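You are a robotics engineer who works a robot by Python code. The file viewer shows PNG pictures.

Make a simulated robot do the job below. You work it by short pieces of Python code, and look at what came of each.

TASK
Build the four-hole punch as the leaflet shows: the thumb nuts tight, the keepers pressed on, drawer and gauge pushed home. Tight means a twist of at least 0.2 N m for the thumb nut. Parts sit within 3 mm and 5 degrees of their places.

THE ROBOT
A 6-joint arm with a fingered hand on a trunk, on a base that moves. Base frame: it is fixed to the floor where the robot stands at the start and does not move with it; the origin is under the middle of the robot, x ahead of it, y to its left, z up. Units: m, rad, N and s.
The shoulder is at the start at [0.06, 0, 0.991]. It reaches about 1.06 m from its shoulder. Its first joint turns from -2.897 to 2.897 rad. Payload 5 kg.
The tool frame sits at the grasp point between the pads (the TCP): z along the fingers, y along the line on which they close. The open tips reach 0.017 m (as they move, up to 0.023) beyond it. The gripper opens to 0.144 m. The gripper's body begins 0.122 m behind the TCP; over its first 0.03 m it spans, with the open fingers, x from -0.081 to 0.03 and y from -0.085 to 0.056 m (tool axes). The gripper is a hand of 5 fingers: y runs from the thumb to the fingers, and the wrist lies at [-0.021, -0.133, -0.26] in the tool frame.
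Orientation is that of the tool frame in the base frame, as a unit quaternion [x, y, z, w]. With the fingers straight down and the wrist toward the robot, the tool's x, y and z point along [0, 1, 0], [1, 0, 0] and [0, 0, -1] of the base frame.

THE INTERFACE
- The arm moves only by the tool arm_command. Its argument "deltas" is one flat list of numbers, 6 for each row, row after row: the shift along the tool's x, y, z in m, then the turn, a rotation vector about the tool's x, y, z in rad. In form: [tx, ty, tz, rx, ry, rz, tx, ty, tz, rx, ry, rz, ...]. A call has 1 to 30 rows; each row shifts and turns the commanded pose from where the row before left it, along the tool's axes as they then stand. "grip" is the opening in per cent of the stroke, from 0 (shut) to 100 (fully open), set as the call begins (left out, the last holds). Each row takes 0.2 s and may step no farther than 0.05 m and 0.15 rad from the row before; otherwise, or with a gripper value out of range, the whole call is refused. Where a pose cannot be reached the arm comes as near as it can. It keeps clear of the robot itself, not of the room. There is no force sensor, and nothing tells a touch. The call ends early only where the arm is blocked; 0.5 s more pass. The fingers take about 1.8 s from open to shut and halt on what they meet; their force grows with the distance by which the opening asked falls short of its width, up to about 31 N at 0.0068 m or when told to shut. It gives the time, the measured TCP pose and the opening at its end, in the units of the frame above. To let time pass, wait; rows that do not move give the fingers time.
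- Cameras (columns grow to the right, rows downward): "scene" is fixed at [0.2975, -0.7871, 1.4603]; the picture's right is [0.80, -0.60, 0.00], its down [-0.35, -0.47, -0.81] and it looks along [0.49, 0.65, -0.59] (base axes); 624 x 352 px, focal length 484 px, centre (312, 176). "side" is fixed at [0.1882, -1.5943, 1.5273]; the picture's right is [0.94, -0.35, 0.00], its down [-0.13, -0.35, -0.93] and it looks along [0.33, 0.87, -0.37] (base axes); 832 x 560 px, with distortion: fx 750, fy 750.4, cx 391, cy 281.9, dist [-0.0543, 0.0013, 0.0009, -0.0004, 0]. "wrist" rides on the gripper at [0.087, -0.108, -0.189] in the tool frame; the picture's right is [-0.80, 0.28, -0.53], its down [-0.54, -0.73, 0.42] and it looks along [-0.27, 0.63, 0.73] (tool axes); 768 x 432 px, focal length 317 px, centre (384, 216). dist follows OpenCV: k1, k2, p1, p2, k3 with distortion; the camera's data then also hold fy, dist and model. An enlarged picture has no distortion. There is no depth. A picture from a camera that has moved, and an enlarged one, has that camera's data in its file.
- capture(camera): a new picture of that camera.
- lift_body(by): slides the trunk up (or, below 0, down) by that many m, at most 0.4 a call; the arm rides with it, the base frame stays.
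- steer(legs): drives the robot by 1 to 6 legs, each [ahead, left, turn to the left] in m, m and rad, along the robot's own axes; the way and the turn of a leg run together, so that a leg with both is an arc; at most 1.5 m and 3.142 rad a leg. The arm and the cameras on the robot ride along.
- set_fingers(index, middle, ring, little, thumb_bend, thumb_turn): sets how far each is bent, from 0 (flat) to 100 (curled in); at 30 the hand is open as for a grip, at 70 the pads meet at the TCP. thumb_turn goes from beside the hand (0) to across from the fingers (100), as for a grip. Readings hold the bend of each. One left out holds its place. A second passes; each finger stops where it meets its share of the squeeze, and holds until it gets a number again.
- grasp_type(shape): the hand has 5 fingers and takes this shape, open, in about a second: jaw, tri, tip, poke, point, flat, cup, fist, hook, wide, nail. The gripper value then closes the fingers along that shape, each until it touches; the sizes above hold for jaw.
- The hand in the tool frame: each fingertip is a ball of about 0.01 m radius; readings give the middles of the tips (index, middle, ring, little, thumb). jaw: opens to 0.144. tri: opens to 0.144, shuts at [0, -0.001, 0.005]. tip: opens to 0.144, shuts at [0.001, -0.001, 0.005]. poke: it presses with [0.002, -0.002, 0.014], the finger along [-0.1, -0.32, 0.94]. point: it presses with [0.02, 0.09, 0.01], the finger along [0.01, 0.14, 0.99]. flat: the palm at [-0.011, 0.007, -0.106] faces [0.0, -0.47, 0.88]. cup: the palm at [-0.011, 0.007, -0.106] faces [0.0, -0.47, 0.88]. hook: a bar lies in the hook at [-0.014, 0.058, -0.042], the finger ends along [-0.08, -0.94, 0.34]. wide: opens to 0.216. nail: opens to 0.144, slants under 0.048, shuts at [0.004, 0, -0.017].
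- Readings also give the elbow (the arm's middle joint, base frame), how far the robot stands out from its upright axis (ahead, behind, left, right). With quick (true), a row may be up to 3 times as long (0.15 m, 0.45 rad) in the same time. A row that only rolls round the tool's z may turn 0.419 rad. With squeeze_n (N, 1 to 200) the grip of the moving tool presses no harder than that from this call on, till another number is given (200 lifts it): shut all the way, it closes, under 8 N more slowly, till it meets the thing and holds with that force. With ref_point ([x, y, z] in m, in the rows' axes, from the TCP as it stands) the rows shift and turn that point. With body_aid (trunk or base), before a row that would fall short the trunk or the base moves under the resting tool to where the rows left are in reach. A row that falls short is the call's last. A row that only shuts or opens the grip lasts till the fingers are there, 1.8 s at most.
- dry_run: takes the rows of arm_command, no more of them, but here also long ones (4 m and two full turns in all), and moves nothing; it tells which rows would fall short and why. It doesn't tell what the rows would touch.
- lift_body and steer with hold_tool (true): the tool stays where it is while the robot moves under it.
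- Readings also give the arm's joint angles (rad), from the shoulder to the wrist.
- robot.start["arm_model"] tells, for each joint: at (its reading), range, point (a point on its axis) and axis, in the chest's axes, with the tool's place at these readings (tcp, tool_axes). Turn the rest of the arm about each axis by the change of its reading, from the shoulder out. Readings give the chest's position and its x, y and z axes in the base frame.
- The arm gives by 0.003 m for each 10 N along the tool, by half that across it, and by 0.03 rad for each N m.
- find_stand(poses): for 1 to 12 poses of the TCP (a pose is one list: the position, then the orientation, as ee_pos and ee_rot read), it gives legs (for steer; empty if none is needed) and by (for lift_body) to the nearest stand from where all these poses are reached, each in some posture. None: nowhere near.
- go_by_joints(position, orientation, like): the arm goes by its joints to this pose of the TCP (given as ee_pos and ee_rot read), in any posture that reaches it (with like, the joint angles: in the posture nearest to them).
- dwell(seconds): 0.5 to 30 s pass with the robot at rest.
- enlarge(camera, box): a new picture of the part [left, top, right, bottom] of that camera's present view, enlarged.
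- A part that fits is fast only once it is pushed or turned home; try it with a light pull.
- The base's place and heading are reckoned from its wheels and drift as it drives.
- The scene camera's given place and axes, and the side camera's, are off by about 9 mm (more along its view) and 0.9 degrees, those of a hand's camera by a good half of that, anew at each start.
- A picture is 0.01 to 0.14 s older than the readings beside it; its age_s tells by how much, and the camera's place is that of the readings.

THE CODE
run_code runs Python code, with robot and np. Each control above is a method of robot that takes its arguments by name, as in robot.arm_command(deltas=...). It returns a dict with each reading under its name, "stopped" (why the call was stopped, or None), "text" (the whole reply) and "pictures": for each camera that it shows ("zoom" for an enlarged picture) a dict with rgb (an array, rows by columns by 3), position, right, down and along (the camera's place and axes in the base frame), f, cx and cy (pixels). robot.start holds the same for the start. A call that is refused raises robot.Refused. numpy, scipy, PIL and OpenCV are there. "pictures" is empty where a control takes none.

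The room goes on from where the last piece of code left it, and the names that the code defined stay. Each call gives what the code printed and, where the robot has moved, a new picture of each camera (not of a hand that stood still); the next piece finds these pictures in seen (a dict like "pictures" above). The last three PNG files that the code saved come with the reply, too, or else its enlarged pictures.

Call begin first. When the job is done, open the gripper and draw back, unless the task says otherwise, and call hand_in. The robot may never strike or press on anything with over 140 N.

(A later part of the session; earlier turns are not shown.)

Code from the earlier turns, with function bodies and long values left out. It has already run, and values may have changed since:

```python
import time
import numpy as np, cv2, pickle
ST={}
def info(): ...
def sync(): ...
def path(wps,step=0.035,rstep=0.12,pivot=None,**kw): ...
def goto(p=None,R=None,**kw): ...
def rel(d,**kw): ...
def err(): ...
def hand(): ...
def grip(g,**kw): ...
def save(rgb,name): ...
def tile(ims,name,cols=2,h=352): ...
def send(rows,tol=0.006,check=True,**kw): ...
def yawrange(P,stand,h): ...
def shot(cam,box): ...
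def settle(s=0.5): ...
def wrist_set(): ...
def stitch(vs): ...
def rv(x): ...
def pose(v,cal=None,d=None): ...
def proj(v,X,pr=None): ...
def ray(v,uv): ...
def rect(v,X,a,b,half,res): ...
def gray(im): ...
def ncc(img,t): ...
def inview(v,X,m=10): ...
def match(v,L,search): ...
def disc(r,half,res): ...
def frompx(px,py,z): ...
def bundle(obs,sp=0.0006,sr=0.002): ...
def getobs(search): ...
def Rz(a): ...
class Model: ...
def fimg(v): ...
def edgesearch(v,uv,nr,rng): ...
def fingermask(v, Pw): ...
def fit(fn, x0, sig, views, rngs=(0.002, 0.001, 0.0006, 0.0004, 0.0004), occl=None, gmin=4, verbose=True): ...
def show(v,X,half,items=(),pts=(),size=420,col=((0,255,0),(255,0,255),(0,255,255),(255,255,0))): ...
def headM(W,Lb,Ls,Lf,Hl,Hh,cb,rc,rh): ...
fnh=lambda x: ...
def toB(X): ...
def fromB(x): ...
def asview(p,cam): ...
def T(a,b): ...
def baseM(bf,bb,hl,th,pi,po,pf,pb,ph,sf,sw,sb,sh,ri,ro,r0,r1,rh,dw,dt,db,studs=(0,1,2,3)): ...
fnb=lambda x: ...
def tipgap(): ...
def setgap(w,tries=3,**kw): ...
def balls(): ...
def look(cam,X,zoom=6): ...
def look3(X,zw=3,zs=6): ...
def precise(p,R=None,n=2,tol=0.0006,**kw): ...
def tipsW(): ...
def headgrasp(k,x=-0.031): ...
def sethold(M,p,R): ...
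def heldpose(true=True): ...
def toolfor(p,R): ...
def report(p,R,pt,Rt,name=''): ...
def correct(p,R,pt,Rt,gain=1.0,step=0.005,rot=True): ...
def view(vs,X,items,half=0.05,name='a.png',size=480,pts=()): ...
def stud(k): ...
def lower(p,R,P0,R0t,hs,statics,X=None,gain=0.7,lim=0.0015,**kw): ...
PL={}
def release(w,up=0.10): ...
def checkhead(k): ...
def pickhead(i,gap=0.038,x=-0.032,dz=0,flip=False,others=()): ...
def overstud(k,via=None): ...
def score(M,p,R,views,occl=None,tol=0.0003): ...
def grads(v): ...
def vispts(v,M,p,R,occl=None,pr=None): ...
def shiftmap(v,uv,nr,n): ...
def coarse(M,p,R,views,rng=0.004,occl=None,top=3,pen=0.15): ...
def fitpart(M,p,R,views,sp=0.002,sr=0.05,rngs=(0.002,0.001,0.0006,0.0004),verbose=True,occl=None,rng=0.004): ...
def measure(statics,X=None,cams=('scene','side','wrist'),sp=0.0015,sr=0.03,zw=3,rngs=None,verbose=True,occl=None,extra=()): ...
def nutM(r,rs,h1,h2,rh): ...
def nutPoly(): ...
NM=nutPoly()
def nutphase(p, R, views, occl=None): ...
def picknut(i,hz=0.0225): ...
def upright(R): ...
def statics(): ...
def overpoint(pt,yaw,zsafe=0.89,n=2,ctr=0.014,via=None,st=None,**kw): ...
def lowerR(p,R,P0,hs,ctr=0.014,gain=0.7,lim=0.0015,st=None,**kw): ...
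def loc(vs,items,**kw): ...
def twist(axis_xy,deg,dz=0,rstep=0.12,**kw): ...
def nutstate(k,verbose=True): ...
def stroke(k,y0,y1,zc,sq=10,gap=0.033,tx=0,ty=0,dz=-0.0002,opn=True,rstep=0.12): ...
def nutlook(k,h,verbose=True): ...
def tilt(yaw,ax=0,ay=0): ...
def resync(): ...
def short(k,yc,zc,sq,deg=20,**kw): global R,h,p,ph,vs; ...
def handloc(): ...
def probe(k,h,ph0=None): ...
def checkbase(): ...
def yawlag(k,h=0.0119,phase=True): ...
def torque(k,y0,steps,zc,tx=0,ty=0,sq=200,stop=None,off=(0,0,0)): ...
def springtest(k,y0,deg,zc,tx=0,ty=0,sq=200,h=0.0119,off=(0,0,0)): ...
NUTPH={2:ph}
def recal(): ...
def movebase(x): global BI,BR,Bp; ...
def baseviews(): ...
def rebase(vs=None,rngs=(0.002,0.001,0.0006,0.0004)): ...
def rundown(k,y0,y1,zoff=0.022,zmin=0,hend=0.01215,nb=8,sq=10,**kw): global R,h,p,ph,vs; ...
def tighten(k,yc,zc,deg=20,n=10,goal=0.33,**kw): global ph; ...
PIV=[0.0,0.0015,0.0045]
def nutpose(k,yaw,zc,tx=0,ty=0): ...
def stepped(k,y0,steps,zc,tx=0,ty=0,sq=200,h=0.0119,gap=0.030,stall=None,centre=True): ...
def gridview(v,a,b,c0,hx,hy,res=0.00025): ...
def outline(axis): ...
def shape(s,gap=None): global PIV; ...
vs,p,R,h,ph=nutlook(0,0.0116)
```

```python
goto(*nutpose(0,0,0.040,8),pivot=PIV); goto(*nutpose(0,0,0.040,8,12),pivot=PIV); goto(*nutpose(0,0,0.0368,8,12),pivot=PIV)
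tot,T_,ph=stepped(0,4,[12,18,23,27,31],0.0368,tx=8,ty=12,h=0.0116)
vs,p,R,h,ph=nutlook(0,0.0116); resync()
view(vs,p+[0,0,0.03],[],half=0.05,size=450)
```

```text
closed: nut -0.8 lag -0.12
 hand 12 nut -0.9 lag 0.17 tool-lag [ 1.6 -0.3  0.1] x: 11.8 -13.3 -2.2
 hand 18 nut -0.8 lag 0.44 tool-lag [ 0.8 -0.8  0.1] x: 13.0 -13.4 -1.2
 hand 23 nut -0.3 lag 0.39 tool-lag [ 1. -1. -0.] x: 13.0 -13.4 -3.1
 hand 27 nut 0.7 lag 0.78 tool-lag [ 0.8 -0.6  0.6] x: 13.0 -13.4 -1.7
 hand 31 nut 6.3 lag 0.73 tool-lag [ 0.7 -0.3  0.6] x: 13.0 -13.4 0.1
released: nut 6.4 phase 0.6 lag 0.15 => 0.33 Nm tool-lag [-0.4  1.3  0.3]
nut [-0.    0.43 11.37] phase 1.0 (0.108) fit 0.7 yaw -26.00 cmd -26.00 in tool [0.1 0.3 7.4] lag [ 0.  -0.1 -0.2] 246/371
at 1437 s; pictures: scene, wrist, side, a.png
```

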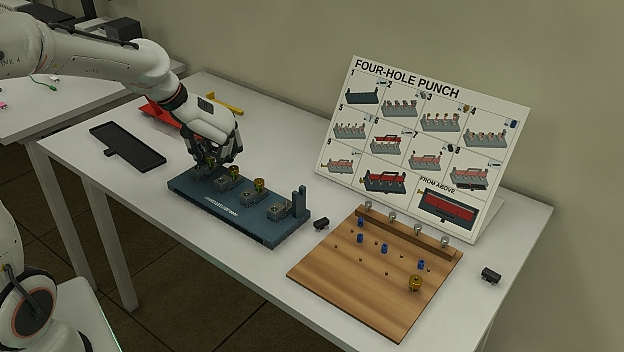

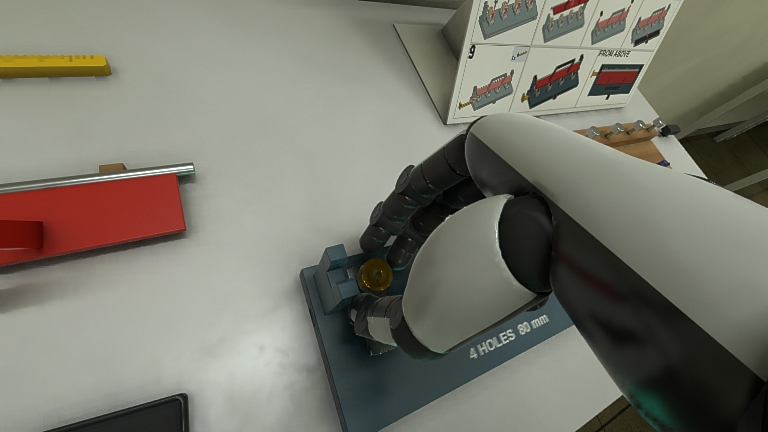

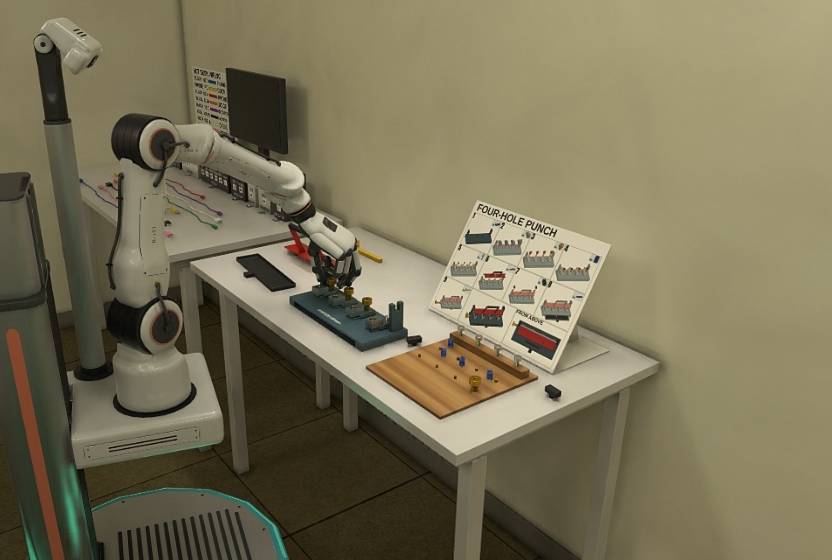

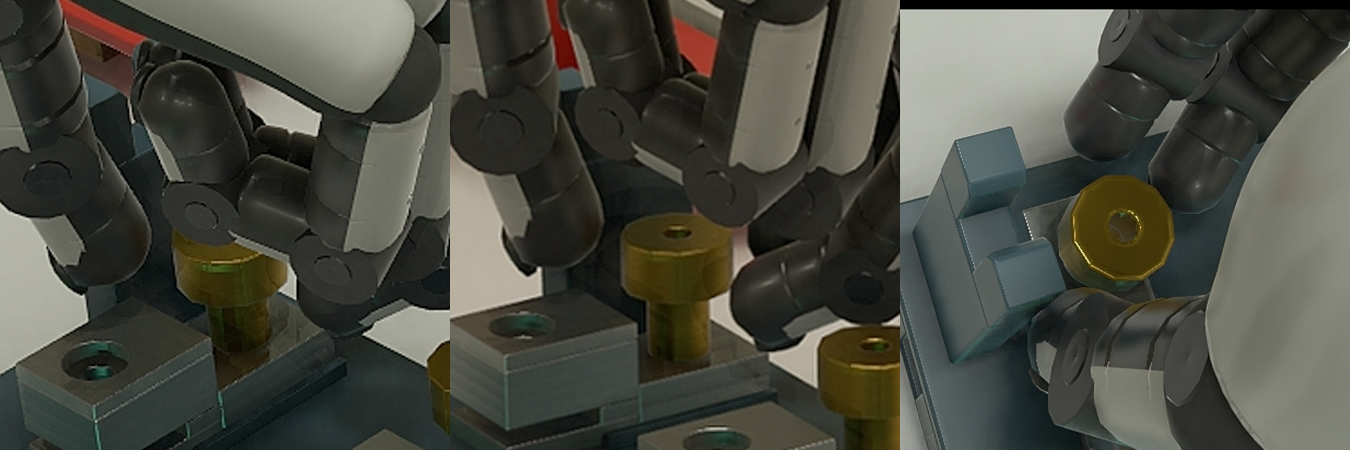

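```python
tot,T_,ph=stepped(0,16,[10,15,20,25,30],0.0368,tx=8,ty=12,h=0.0116,stall=27)
vs,p,R,h,ph=nutlook(0,0.0116); resync()
save(np.zeros((8,8,3)),'a.png')
```

```text
closed: nut 0.6 lag -0.33
 hand 10 nut 2.1 lag 0.35 tool-lag [ 1.1 -1.  -1. ] x: 13.1 -11.4 -2.9
 hand 15 nut 4.4 lag 0.51 tool-lag [ 0.8 -0.8 -1.1] x: 13.0 -14.2 -2.6
 hand 20 nut 10.6 lag 0.79 tool-lag [ 0.4 -0.1 -0.4] x: 12.7 -14.0 -1.2
 hand 25 nut 15.0 lag 0.86 tool-lag [-0.2  0.1 -0.5] x: 12.7 -11.6 -0.2
 hand 30 nut 22.6 lag 0.77 tool-lag [-0.4  0.5 -0. ] x: 12.7 -12.5 -0.2
released: nut 21.9 phase 8.3 lag -0.01 => 0.45 Nm tool-lag [-0.7  1.3  0.2]
nut [-0.19  0.04 11.71] phase 8.4 (0.097) fit 8.0 yaw -13.13 cmd -13.12 in tool [-0.1  0.4  7.3] lag [-0.  0.  0.] 343/435
at 1453 s; pictures: scene, wrist, side, a.png
```

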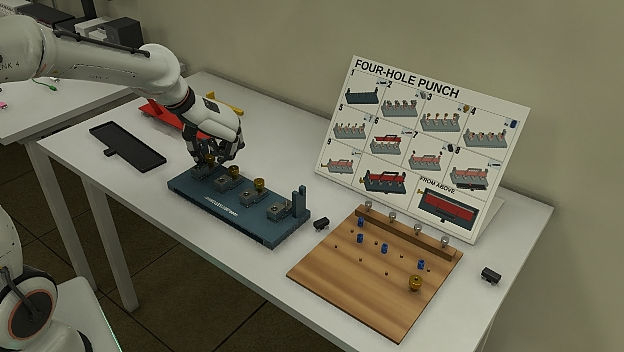

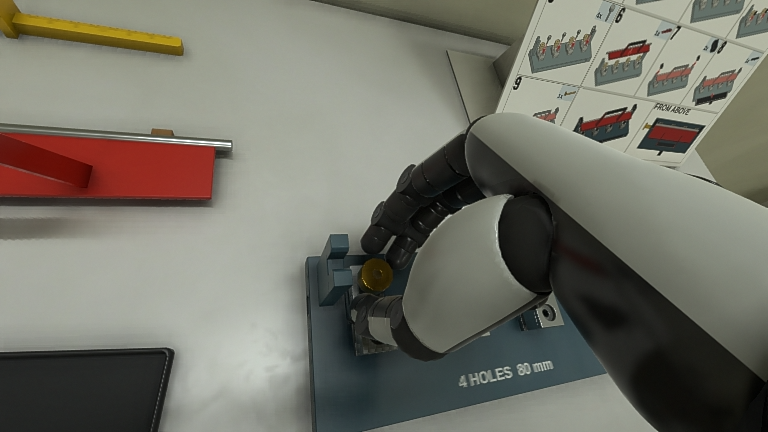

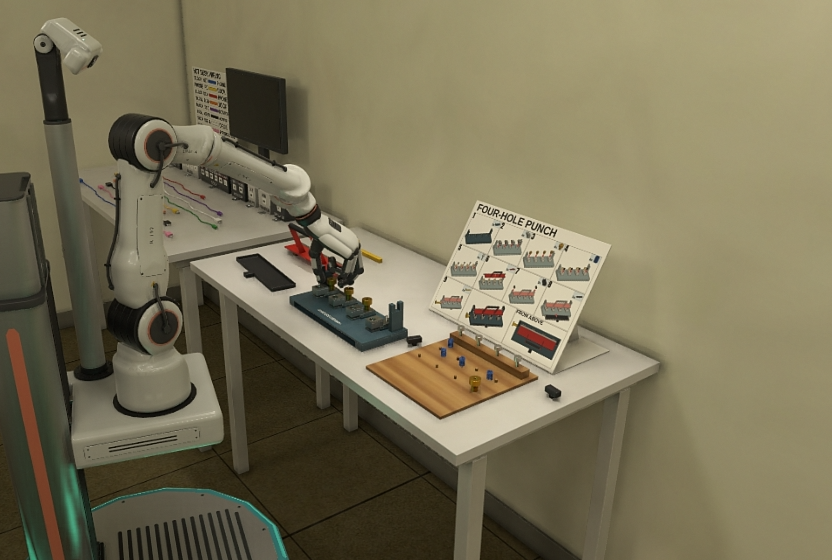

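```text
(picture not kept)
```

```python
PL['nut0']=(NM,stud(0)+[0,0,0.0117],R); NUTPH[0]=ph
rel([0,0,0.03],step=0.008); rel([0,0,0.05]); goto((0.72,-0.1,0.92),10); goto((0.78,-0.38,0.92),10); shape('tip'); settle(); sync()
vb_=rebase()
vs,p,R=picknut(3,hz=0.024)
vs,p,R=overpoint(stud(3)+[0,0,0.030],25,n=3,zsafe=0.90)
view(vs,p+[0,0,0.022],[(NM,p,R)],half=0.05,size=450)
```

```text
base step [ 0.02 -0.01] -0.01 total [-1.87  0.61] (np.int64(2743), np.int64(3445))
 loc d [-0.9  -0.22 -0.42] [-0.02 -0.01 -0.  ] 165/174
corr [  0.0547   0.247  -16.3247]
 loc d [-0.97 -0.8  -0.67] [-0.03 -0.02  0.  ] 178/197
at [-0.0209  0.1369 -0.4342]
w 0.019 bend [65.0, 97.0, 99.0, 100.0, 64.0, 100.0] idx [0.0023, 0.018, 0.0058] mid [-0.0122, -0.0047, -0.0755] th [0.0, -0.0217, 0.0038]
 fit 260/327
held [ 0.001  -0.0017  0.0292] [ 0.0218 -0.0052  0.9997]
w 0.0193 bend [65.0, 100.0, 100.0, 100.0, 64.0, 100.0] idx [0.0023, 0.018, 0.0058] mid [-0.0119, -0.0028, -0.0827] th [0.0, -0.0217, 0.0038]
 loc d [-0.99  0.54 -0.02] [ 0.   -0.04  0.01] 1418/1895
 fit 225/279
 off (back,left,up) mm [ 0.32 -0.42  8.63] deg [ 0.2  -0.36 -0.  ]
 loc d [ 0.26 -0.05  0.3 ] [ 0.02 -0.04 -0.16] 1283/1753
 fit 218/270
 off (back,left,up) mm [ 0.42 -0.41  1.56] deg [-0.22  0.08 -0.  ]
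 loc d [ 0.02 -1.19  0.11] [-0.02 -0.01 -0.15] 1286/1694
 fit 219/279
 off (back,left,up) mm [ 0.41 -0.18  0.18] deg [ 0.14 -0.23  0.  ]
at 1485 s; pictures: scene, wrist, side, a.png
```

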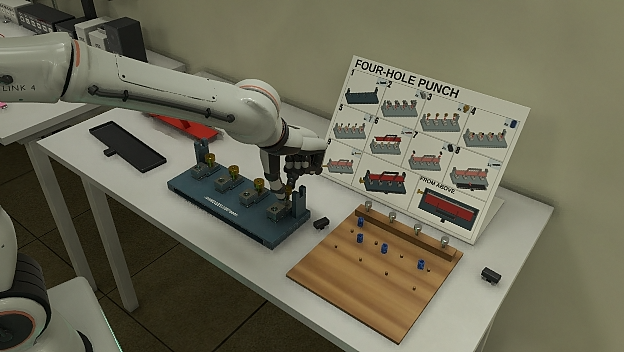

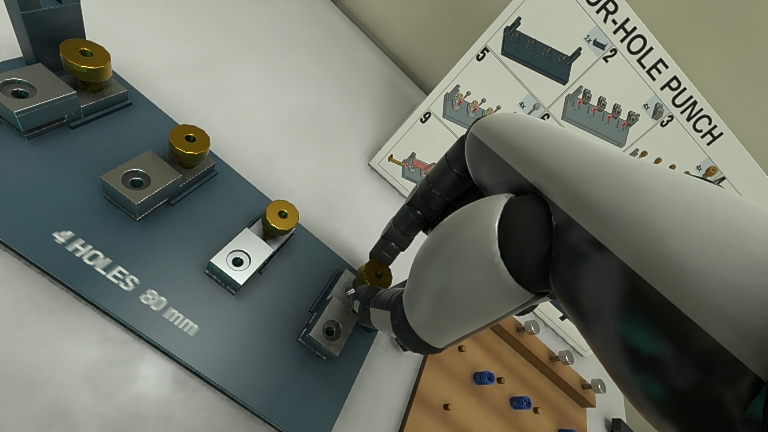

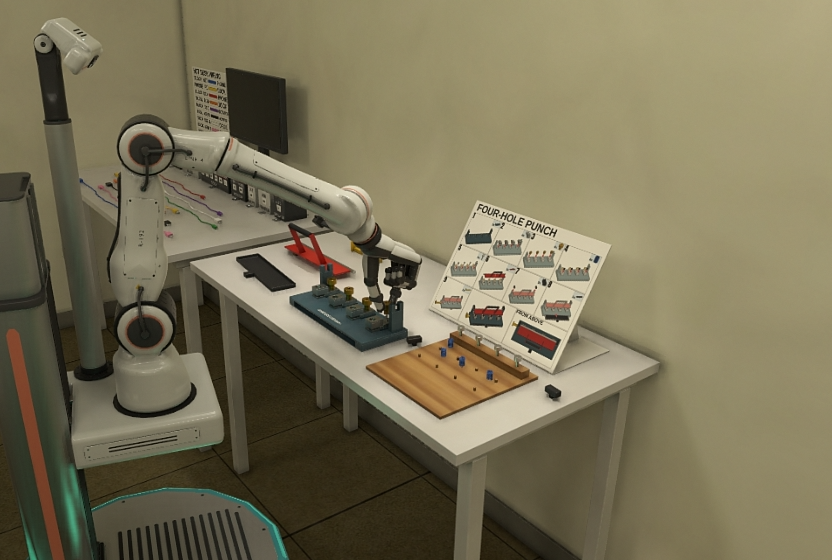

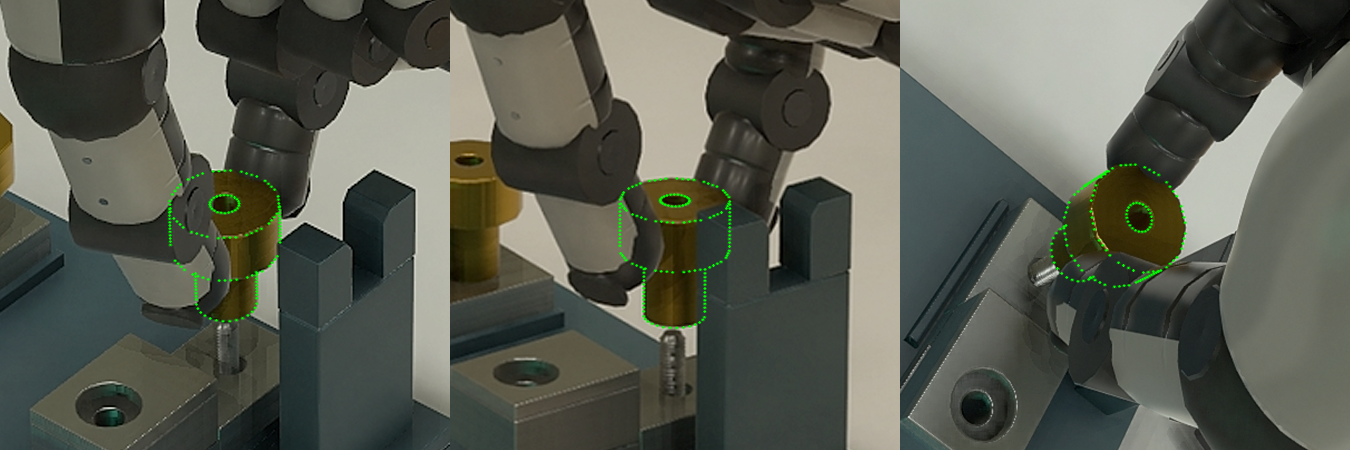

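```python
vs,p,R=lowerR(p,R,stud(3),[0.027,0.0235,0.0185],gain=0.5)
assert toB(p)[2]<0.0205
grip(0.033/0.144*100); vs,p,R,h,ph=nutlook(3,0.016); resync()
assert h<0.0165
print(stroke(3,48,-6,h+0.024,tx=8,ty=-8,dz=-0.001)); vs,p,R,h,ph=nutlook(3,h); resync()
print(stroke(3,48,-6,h+0.024,tx=8,ty=-8,dz=-0.001)); vs,p,R,h,ph=nutlook(3,h); resync()
view(vs,p+[0,0,0.035],[(NM,p,R)],half=0.05,size=450)
```

```text
h=27.0 off (back,left,up) mm [0.29 0.29 0.2 ] deg [0.08 0.   0.  ]
     lag [ 0.9 -0.2  0.6] held [ 0.9 -1.5 27.7]
h=23.5 off (back,left,up) mm [-0.18 -0.44 -0.06] deg [ 0.1 -0.2  0. ]
     lag [ 0.6 -0.9  0.5] held [ 0.9 -1.4 27.7]
h=18.5 off (back,left,up) mm [-0.3  -0.15 -0.52] deg [ 0.18 -0.17 -0.  ]
     lag [ 0.6 -0.9 -0.1] held [ 1.  -1.5 27.6]
nut [-0.05  0.17 15.74] phase 29.2 (0.071) fit 0.2 yaw 24.83 cmd 25.00 in tool [ 1.2 -0.8  8.1] lag [ 0.6 -0.9  0.1] 269/328
(0.0199, [0.0013, 0.0192, 0.0056], [-0.0002, -0.0222, 0.0045])
nut [-0.04 -0.17 15.72] phase 4.5 (0.083) fit 5.4 yaw -6.50 cmd -6.56 in tool [ 0.4 -0.1  6.6] lag [-0.5  0.3  1.1] 345/383
(0.0157, [0.0009, 0.019, 0.0061], [0.0, -0.0204, 0.0047])
nut [-0.03 -0.14 15.57] phase 9.7 (0.071) fit 10.1 yaw -6.80 cmd -6.56 in tool [ 0.9 -0.5  5.6] lag [-0.3 -0.3  0. ] 351/391
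at 1506 s; pictures: scene, wrist, side, a.png
```

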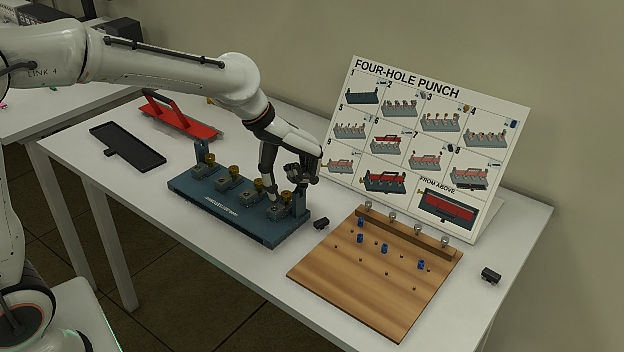

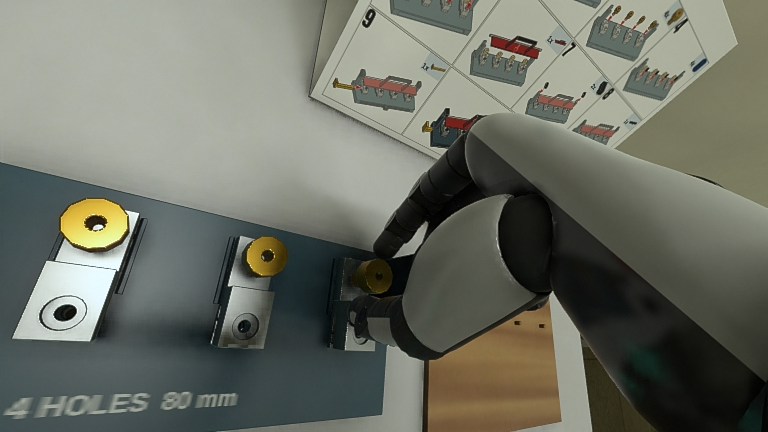

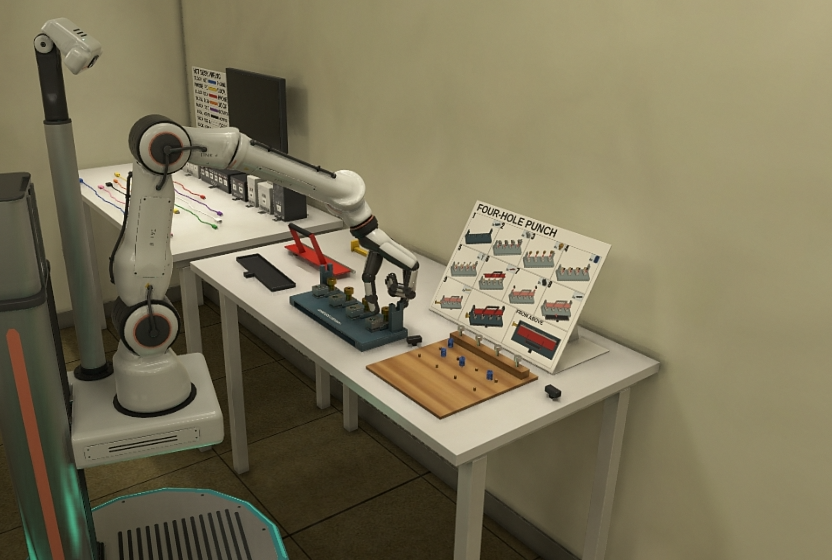

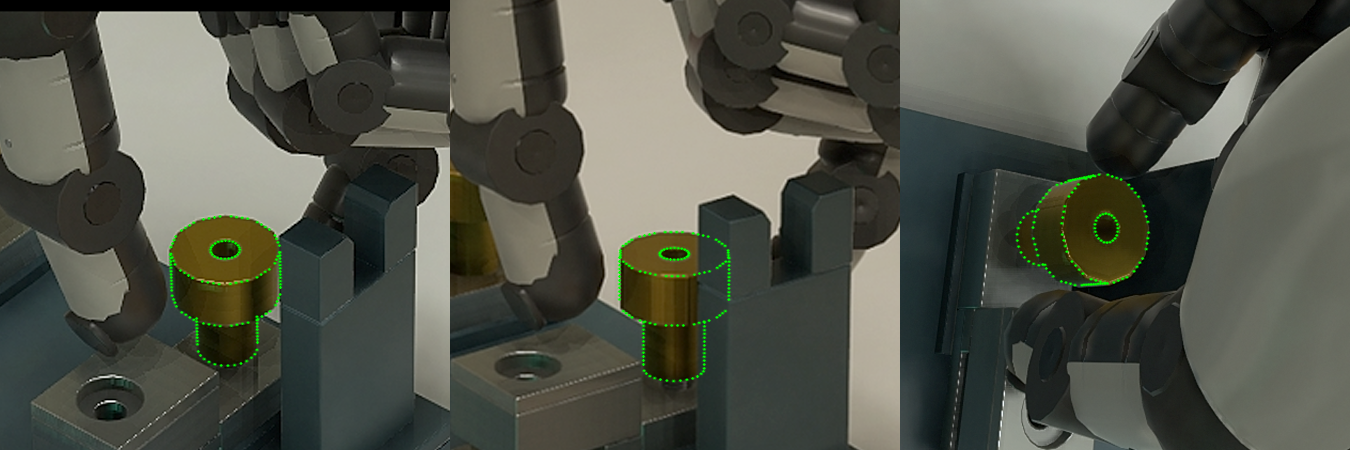

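```python
t0=time.time(); rundown(3,48,-6,zoff=0.024,zmin=0.0366,hend=0.0119,nb=9,tx=8,ty=-8); print(time.time()-t0)
view(vs,p+[0,0,0.02],[(NM,p,R)],half=0.04,size=300)
```

```text
nut [-0.01 -0.14 15.  ] phase 25.7 (0.093) fit 26.1 yaw -6.06 cmd -6.56 in tool [ 0.9 -1.6  4.2] lag [ 0.5 -0.7 -2.3] 323/358
nut [-0.17 -0.18 14.58] phase 24.0 (0.089) fit 24.1 yaw -7.03 cmd -6.56 in tool [ 1.1 -1.2  4.1] lag [ 0.  -0.9 -2.2] 348/380
SHORT [ 1.7806 -5.9103 -2.3901] [-0.0332 -0.4101  0.6531] t: 1590.4
ee_pos: [0.7503, -0.1092, 0.8139]
ee_rot: [0.736, 0.67, -0.096, -0.002]
gripper_width: 0.0143
shape: tip
bend: [67.0, 100.0, 100.0, 100.0, 66.0, 100.0]
fingertips: [[0.0013, 0.0157, 0.0057], [-0.0119, -0.0038, -0.0836], [-0.0354, -0.0062, -0.0932], [-0.053, -0.0081, -0.1003], [-0.0123, -0.
Traceback (most recent call last):
  File "code77", line 2, in <module>
    t0=time.time(); rundown(3,48,-6,zoff=0.024,zmin=0.0366,hend=0.0119,nb=9,tx=8,ty=-8); print(time.time()-t0)
                    ~~~~~~~^^^^^^^^^^^^^^^^^^^^^^^^^^^^^^^^^^^^^^^^^^^^^^^^^^^^^^^^^^^^
  File "code60", line 9, in rundown
    for i in range(n): o_=stroke(k,y0,y1,max(h+zoff-per*i,zmin),sq=sq,**kw)
                          ~~~~~~^^^^^^^^^^^^^^^^^^^^^^^^^^^^^^^^^^^^^^^^^^^
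RuntimeError: stopped
at 1590 s; pictures: scene, wrist, side, 3883_zoom.png, 3884_zoom.png, 3885_zoom.png
```

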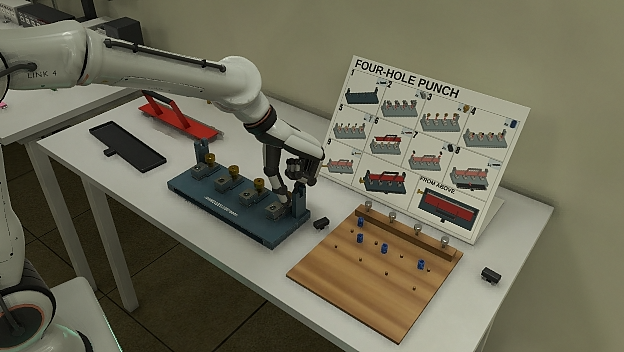

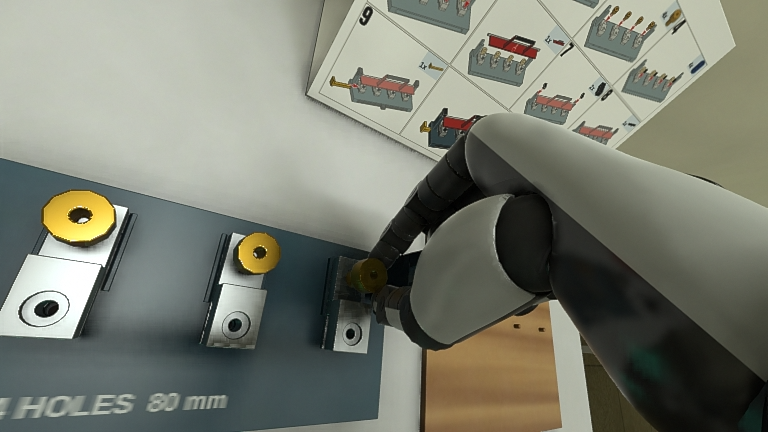

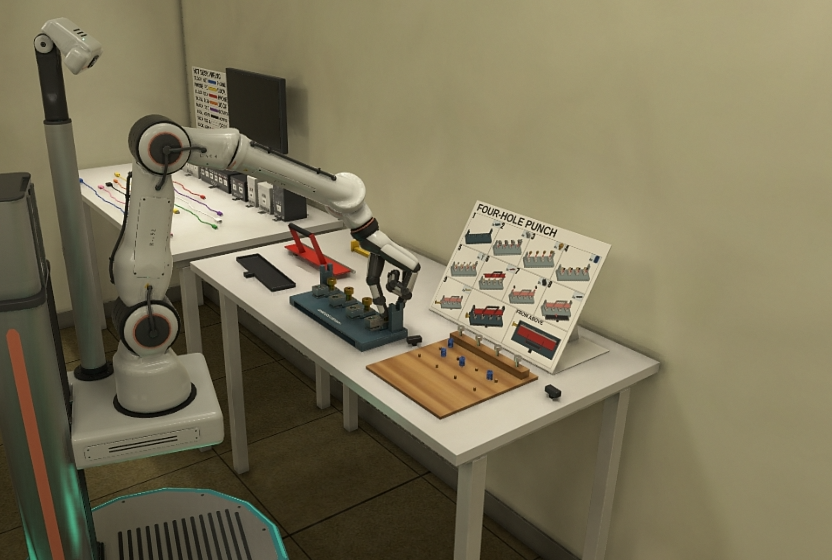

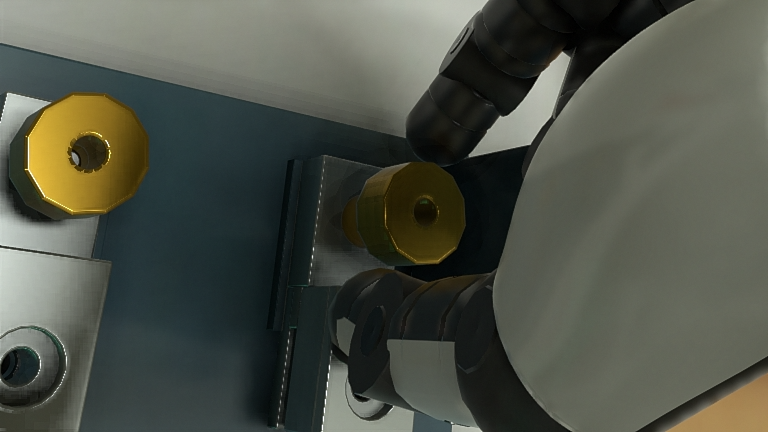

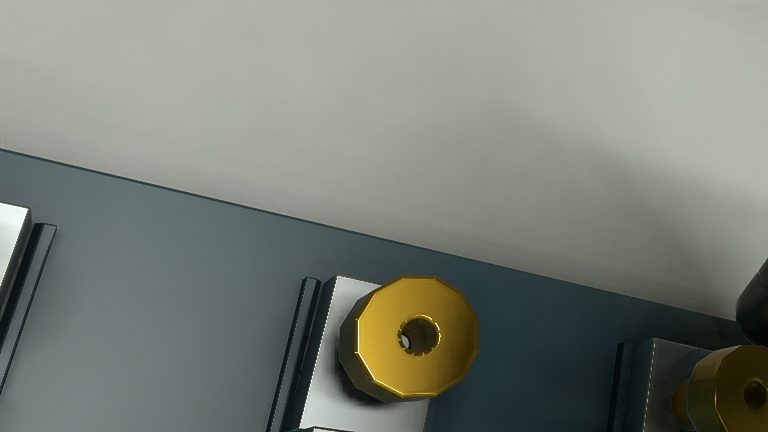

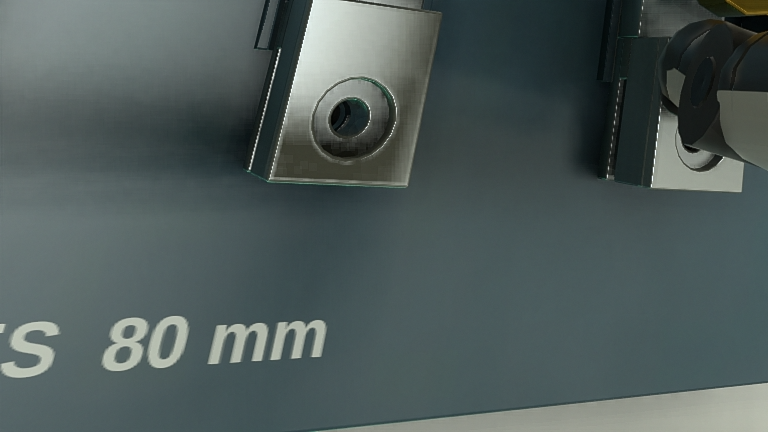

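```python
grip(0.033/0.144*100,tol=0.02); settle(); sync(); rel([0,0,0.008],step=0.004,tol=0.012); settle(); sync(); hand()
vs,p,R,h,ph=nutlook(3,0.0142); resync()
vb_=rebase()
view(vs,p+[0,0,0.02],[(NM,p,R),PL['head3']],half=0.045,size=420)
```

```text
w 0.0321 bend [60.0, 93.0, 95.0, 96.0, 61.0, 100.0] idx [0.0001, 0.0266, 0.0058] mid [-0.0118, -0.006, -0.067] th [0.0004, -0.027, 0.0039]
nut [-0.04 -0.13 14.09] phase 25.5 (0.085) fit 25.8 yaw -6.41 cmd -6.40 in tool [ 0.1 -0.5 11.3] lag [-0.6 -0.1 -0.5] 312/351
base step [-0.02 -0.02] -0.0 total [-1.89  0.6 ] (np.int64(2494), np.int64(3442))
at 1594 s; pictures: scene, wrist, side, a.png
```

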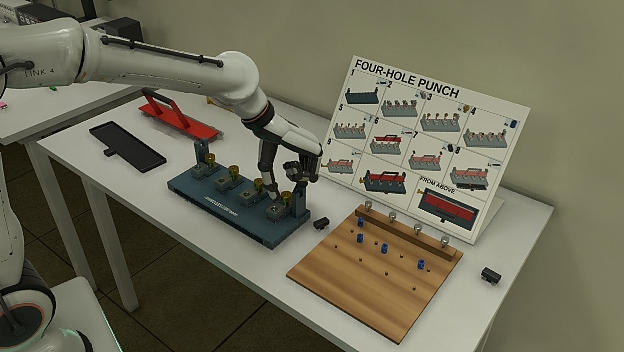

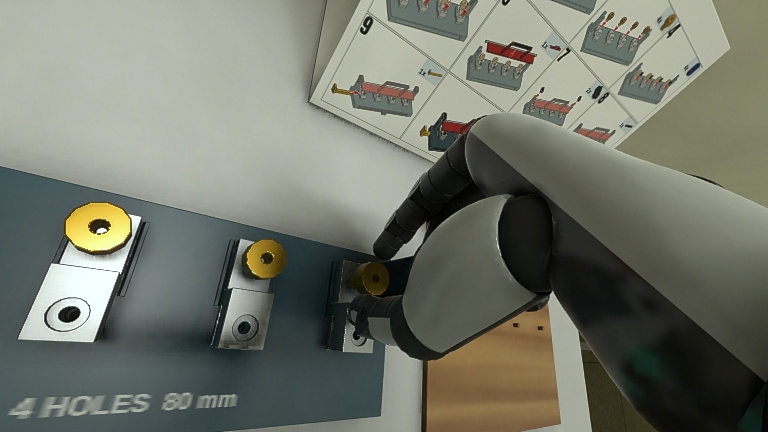

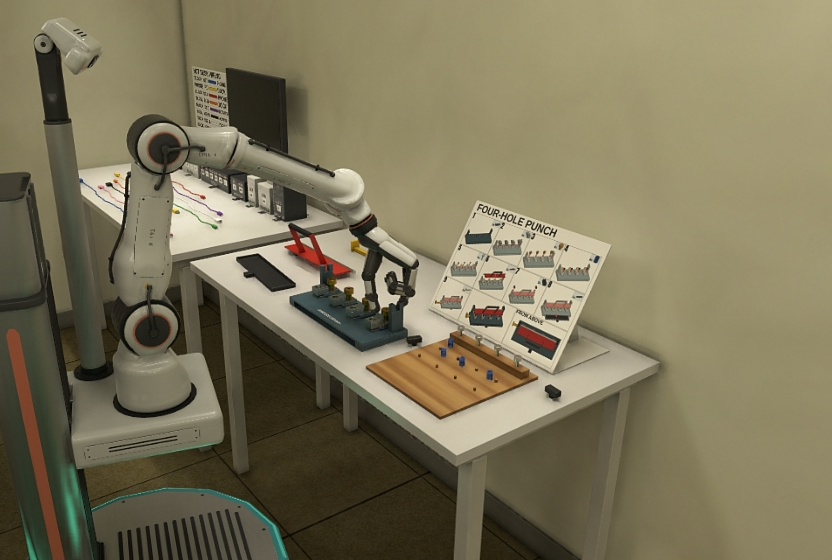

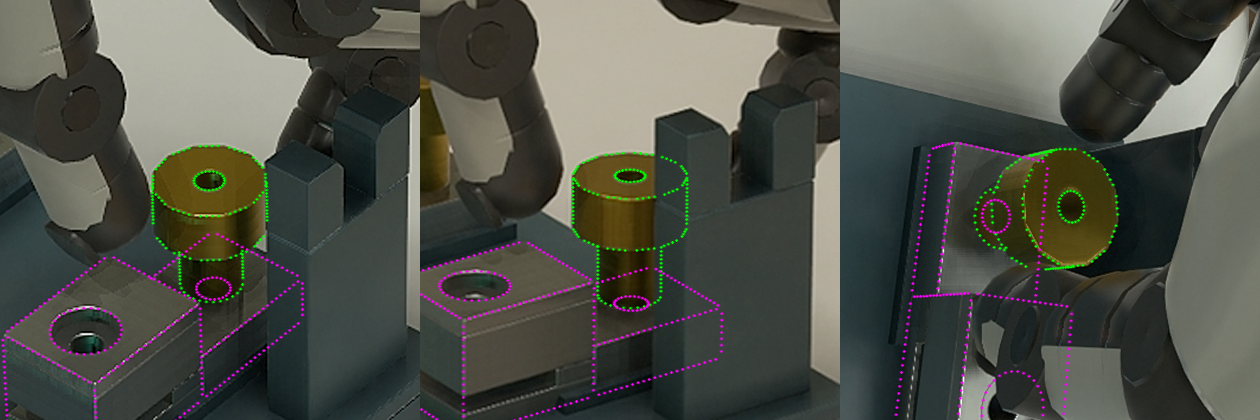

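```python
def stroke2(k,y0,y1,zc,h,sq=10,gap=0.033,tx=0,ty=0):
    goto(*nutpose(k,y0,zc+0.0007,tx,ty),pivot=PIV); l=yawlag(k,h,False)[2]; resync()
    goto(*nutpose(k,y0,zc,tx,ty),pivot=PIV)
    grip(0,squeeze_n=sq)
    goto(*nutpose(k,y1,zc,tx,ty),pivot=PIV,tol=0.005); f=ST['r']['fingertips']
    grip(gap/0.144*100)
    return l.round(1),f[0][0],f[4][0]
t0=time.time()
for b in range(6):
    n=int(np.clip(np.ceil((h-0.01185)/0.000125),0,4))
    if n==0: break
    print([stroke2(3,44,-6,max(h+0.0245,0.0375),h,tx=8,ty=-6) for i in range(n)])
    vs,p,R,h,ph=nutlook(3,h-n*0.000125); resync()
print(time.time()-t0)
view(vs,p+[0,0,0.02],[(NM,p,R)],half=0.04,size=300)
```

```text
[(array([-0.3, -0.9,  0.2]), 0.0013, 0.0002), (array([0.4, 0.5, 0.6]), 0.0006, 0.0013), (array([ 0.2,  0.5, -0. ]), 0.0013, 0.0011), (array([ 0.5, -0.2,  0.1]), 0.0009, 0.0001)]
nut [-0.08 -0.15 13.57] phase 1.8 (0.090) fit 2.2 yaw -6.07 cmd -6.42 in tool [ 0.8 -0.6  7.7] lag [ 0.  -0.1  0.2] 357/385
[(array([0.5, 0.4, 0.2]), 0.0004, 0.001), (array([-0.5,  0.7, -0.4]), 0.0002, 0.0), (array([-0.3,  0.2,  0.4]), 0.0017, -0.0001), (array([ 0.9, -0.5,  0.2]), 0.0013, -0.0002)]
nut [-0.06 -0.11 13.04] phase 28.4 (0.091) fit 28.5 yaw -6.79 cmd -6.42 in tool [ 1.4 -0.9  7.2] lag [ 0.2 -0.8 -0.2] 351/380
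[(array([ 0.2,  1.5, -0. ]), 0.0014, -0.0005), (array([ 0.8, -0.6,  0.7]), 0.0014, 0.0007), (array([ 0.2,  0.9, -0.3]), 0.0008, -0.0002), (array([ 0.4, -0.4, -0. ]), 0.0007, -0.0006)]
nut [-0.04 -0.11 12.53] phase 26.6 (0.089) fit 26.7 yaw -6.29 cmd -6.42 in tool [ 1.4 -0.6  7.9] lag [-0.  -0.7  0.5] 330/369
[(array([0.1, 0.6, 0.1]), 0.0011, -0.0004), (array([ 0.1,  0.7, -0. ]), 0.0012, 0.0001), (array([-0.7, -0.2,  0.7]), 0.0018, -0.0003), (array([ 1.5,  0.7, -0.2]), 0.0016, 0.0003)]
nut [-0.11 -0.12 12.05] phase 27.2 (0.091) fit 27.3 yaw -6.45 cmd -6.42 in tool [ 1.5 -0.6  7.4] lag [-0.1 -0.9 -0.5] 344/376
[(array([0.1, 0.8, 0.8]), 0.0002, 0.0001), (array([-0.1, -0.4,  0.5]), 0.0016, -0.0014)]
nut [-0.05 -0.12 11.91] phase 3.0 (0.085) fit 3.6 yaw -6.65 cmd -6.42 in tool [ 1.2 -1.   8.2] lag [ 0.4 -0.5  0.1] 337/361
[(array([-0.5,  0.4,  0. ]), 0.0009, -0.0021)]
nut [-0.06 -0.1  11.85] phase 29.5 (0.085) fit 29.8 yaw -6.45 cmd -6.42 in tool [ 1.2 -1.6  8.1] lag [ 1.  -0.6 -0.1] 325/352
289.4916603565216
at 1753 s; pictures: scene, wrist, side, a.png
```

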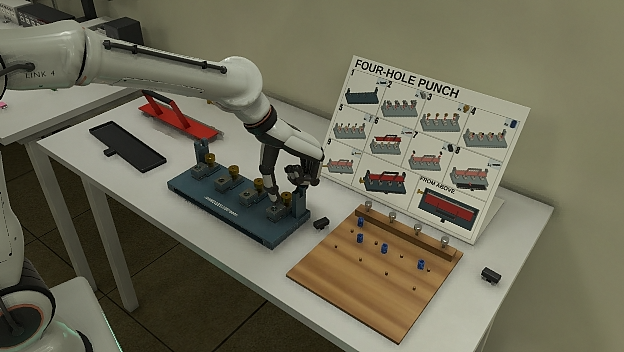

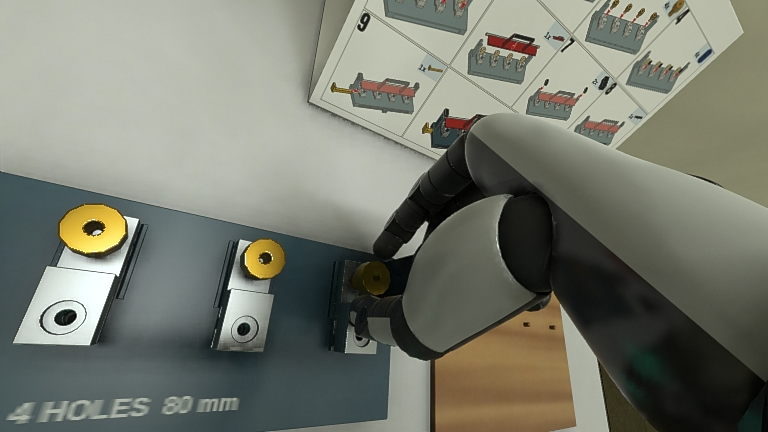

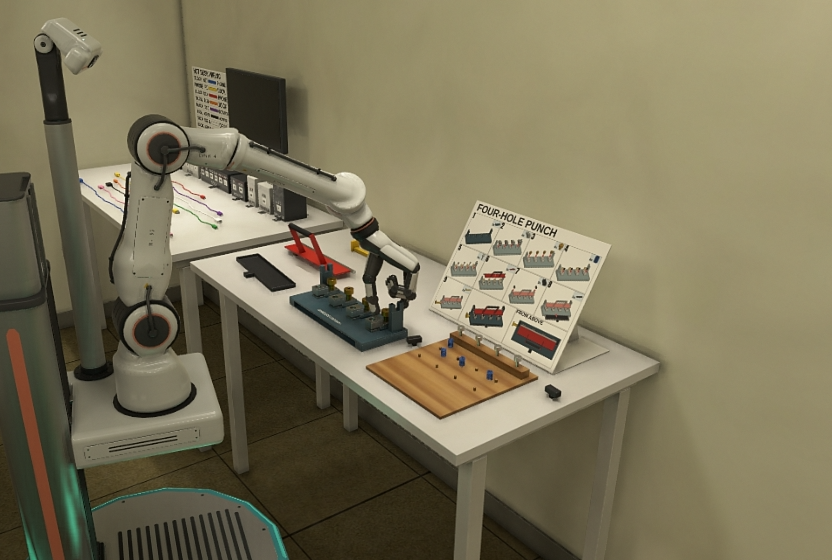

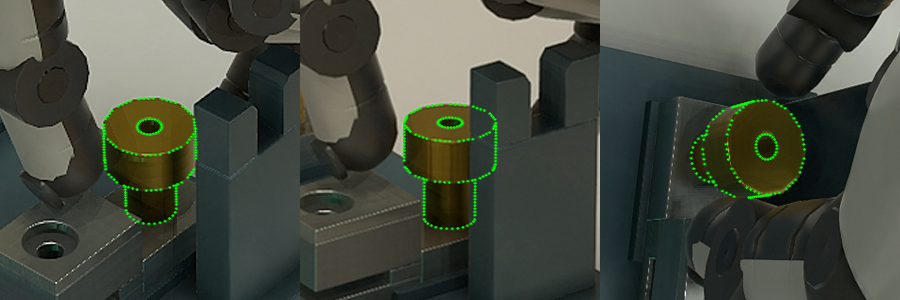

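```python
rel([0,0,0.03],step=0.008); rel([0,0,0.045]); shape('tri',0.030)
goto(*nutpose(3,32,0.08,8,-10)); goto(*nutpose(3,32,0.055,8,-10),step=0.008); vs,p,R,h,ph=nutlook(3,0.0118); resync()
goto(*nutpose(3,32,0.0375,8,-10),step=0.006); vs,p,R,h,ph=nutlook(3,0.0118); resync()
def tighten3(n):
    global ph
    for i in range(n):
        y0=(ph+16-21)%30+21; y0=min(y0,49)
        if y0<32: y0=49
        m=min(y0-16,32); print('y0',y0)
        tot,T_,ph=stepped(3,y0,[round(m*0.45),round(m*0.75),round(m)],0.0372,tx=8,ty=-10,h=0.0118)
        if T_>0.42: break
tighten3(3)
vs,p,R,h,ph=nutlook(3,0.0118); resync()
view(vs,p+[0,0,0.03],[],half=0.05,size=420)
```

```text
nut [-0.03 -0.07 11.93] phase 29.2 (0.076) fit 29.9 yaw 31.33 cmd 31.30 in tool [ 2.1  4.3 25.3] lag [-0.6  1.2 -0.1] 248/314
nut [-0.07 -0.13 11.92] phase 29.9 (0.056) fit 0.5 yaw 31.23 cmd 31.30 in tool [0.7 2.  7.3] lag [-0.  -0.3 -0.7] 233/298
y0 45.860999246955714
closed: nut 0.9 lag 0.12
 hand 13 nut 7.7 lag 0.58 tool-lag [ 0.7 -0.7 -0.5] x: 12.6 -13.6 -2.3
 hand 22 nut 19.5 lag 0.43 tool-lag [ 0.7 -0.6 -0.3] x: 12.5 -13.6 -0.1
 hand 30 nut 30.3 lag 0.41 tool-lag [ 0.5 -0.5  0.1] x: 12.5 -13.6 0.2
released: nut 28.4 phase 2.1 lag 0.13 => 0.17 Nm tool-lag [-0.6 -0.   0.7]
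y0 48.06598948908136
closed: nut 0.5 lag -0.13
 hand 14 nut 1.2 lag 0.68 tool-lag [-1.   0.2  1.5] x: 12.0 -12.7 -4.9
 hand 24 nut 8.8 lag 0.79 tool-lag [-3.1 -0.1  0.9] x: 12.2 -13.2 -2.7
 hand 32 nut 14.6 lag 0.16 tool-lag [-2.3 -0.6 -0.1] x: 13.1 -14.1 6.9
released: nut 12.9 phase 19.1 lag -0.19 => 0.20 Nm tool-lag [-0.8  0.5  0.7]
y0 35.113436826052386
closed: nut 0.0 lag -0.08
 hand 9 nut 0.2 lag -0.20 tool-lag [ 0.1 -0.1  0.5] x: 12.4 -14.1 -2.9
 hand 14 nut -0.3 lag 0.00 tool-lag [0.2 0.1 0.8] x: 12.4 -11.8 -3.0
 hand 19 nut -0.2 lag 0.10 tool-lag [-0.1 -0.2  0.2] x: 13.2 -11.8 -1.8
released: nut 0.3 phase 18.9 lag -0.14 => 0.14 Nm tool-lag [-0.7  0.9  0.9]
nut [ 0.08 -0.13 11.8 ] phase 18.9 (0.066) fit 18.8 yaw 15.27 cmd 15.28 in tool [1.2 1.1 7. ] lag [-0.   0.   0.1] 294/363
at 1803 s; pictures: scene, wrist, side, a.png
```

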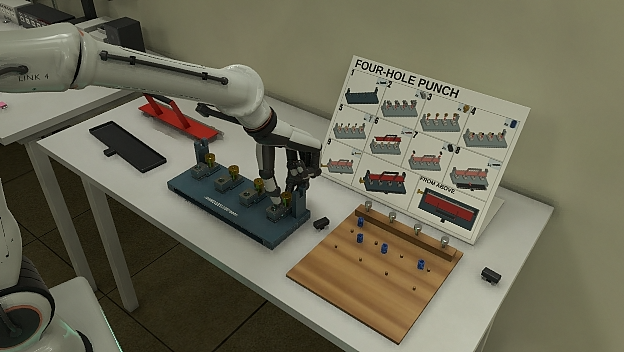

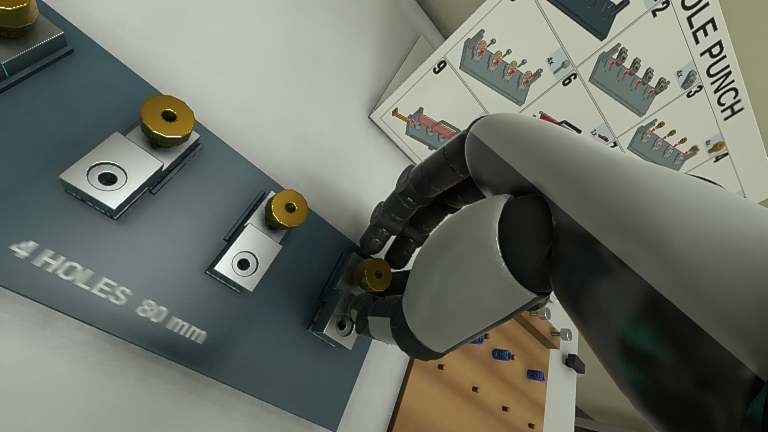

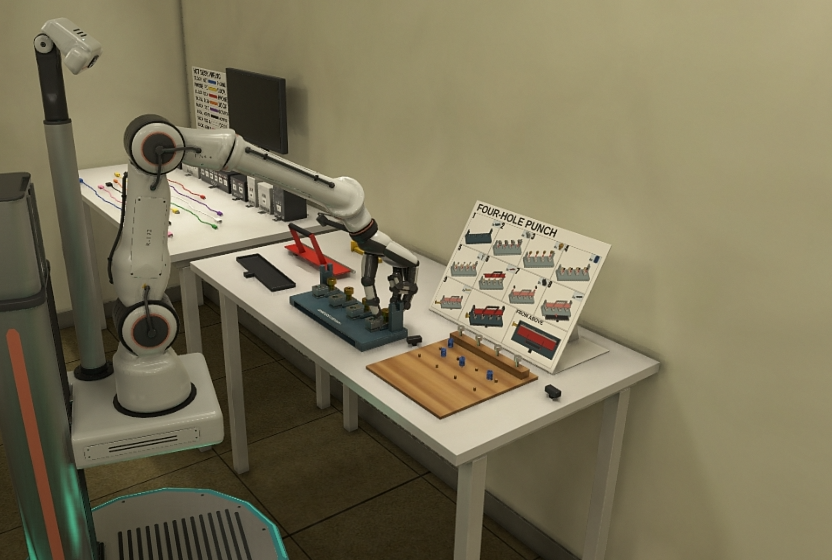

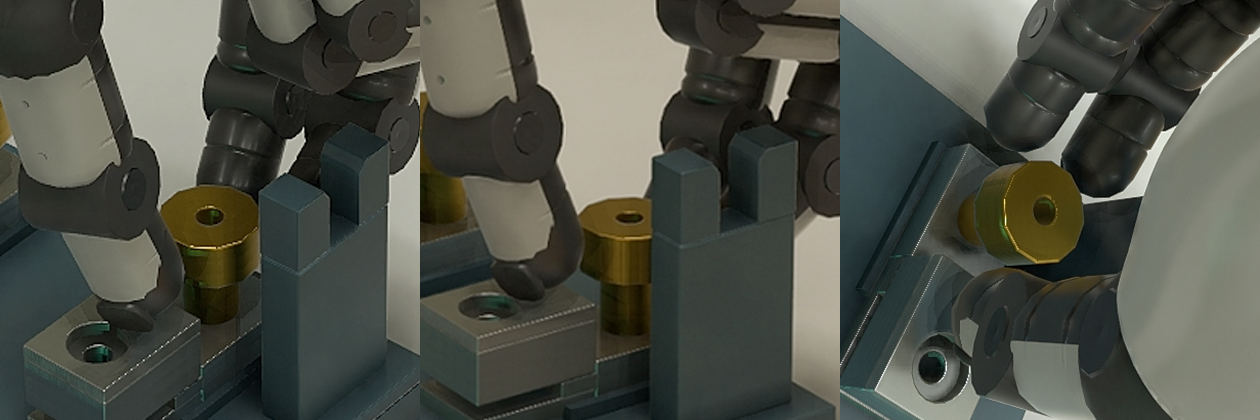

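```python
tot,T_,ph=stepped(3,46,[8,14,20,25,30],0.0366,tx=8,ty=-4,h=0.0118)
vs,p,R,h,ph=nutlook(3,0.0118); resync()
save(np.zeros((8,8,3)),'a.png')
```

```text
closed: nut 1.1 lag 0.17
 hand 8 nut 0.0 lag 0.29 tool-lag [ 1.  -0.7  0. ] x: 11.8 -12.0 -2.6
 hand 14 nut 5.6 lag 0.40 tool-lag [0.9 0.1 0.4] x: 11.8 -12.0 -2.8
 hand 20 nut 12.5 lag 0.60 tool-lag [0.7 0.2 0.5] x: 11.9 -12.0 -1.7
 hand 25 nut 17.8 lag 0.57 tool-lag [0.5 0.2 0.6] x: 12.2 -12.0 -1.3
 hand 30 nut 20.7 lag 0.63 tool-lag [0.3 0.2 0.6] x: 12.2 -12.0 -1.3
released: nut 19.6 phase 0.6 lag 0.06 => 0.33 Nm tool-lag [-0.1  0.   0.6]
nut [-0.03 -0.13 11.82] phase 0.1 (0.072) fit 1.0 yaw 15.79 cmd 15.79 in tool [0.1 1.8 6.7] lag [0. 0. 0.] 289/344
at 1818 s; pictures: scene, wrist, side, a.png
```

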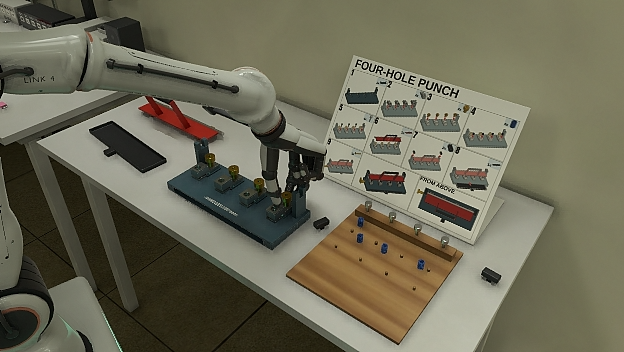

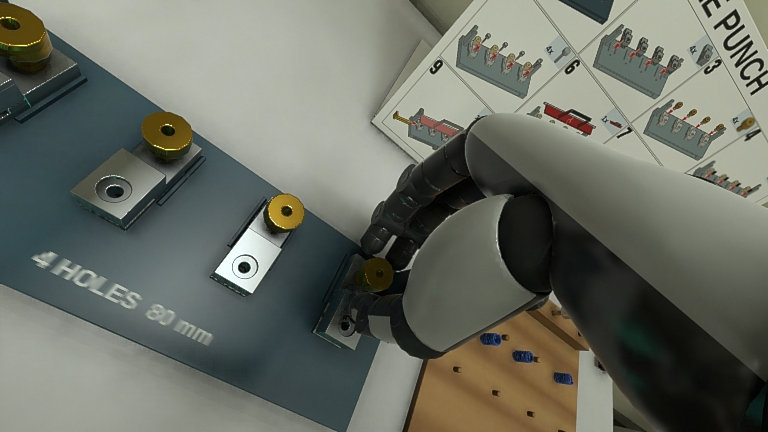

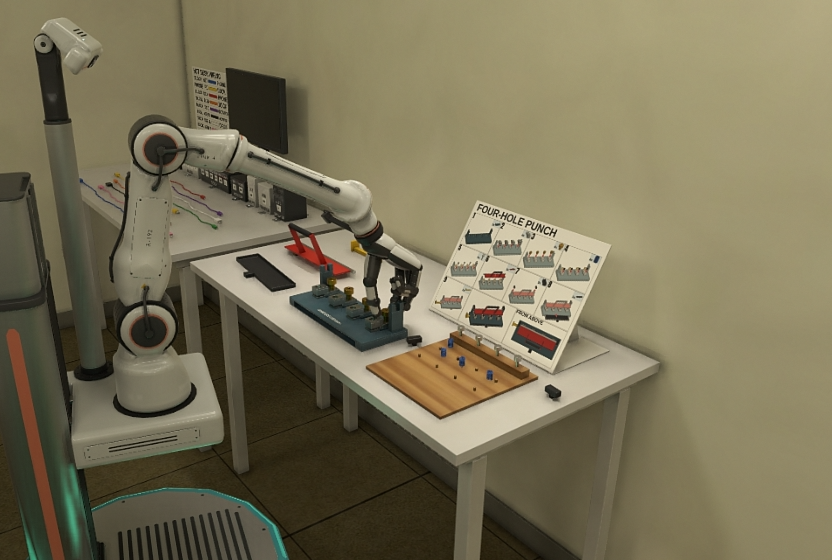

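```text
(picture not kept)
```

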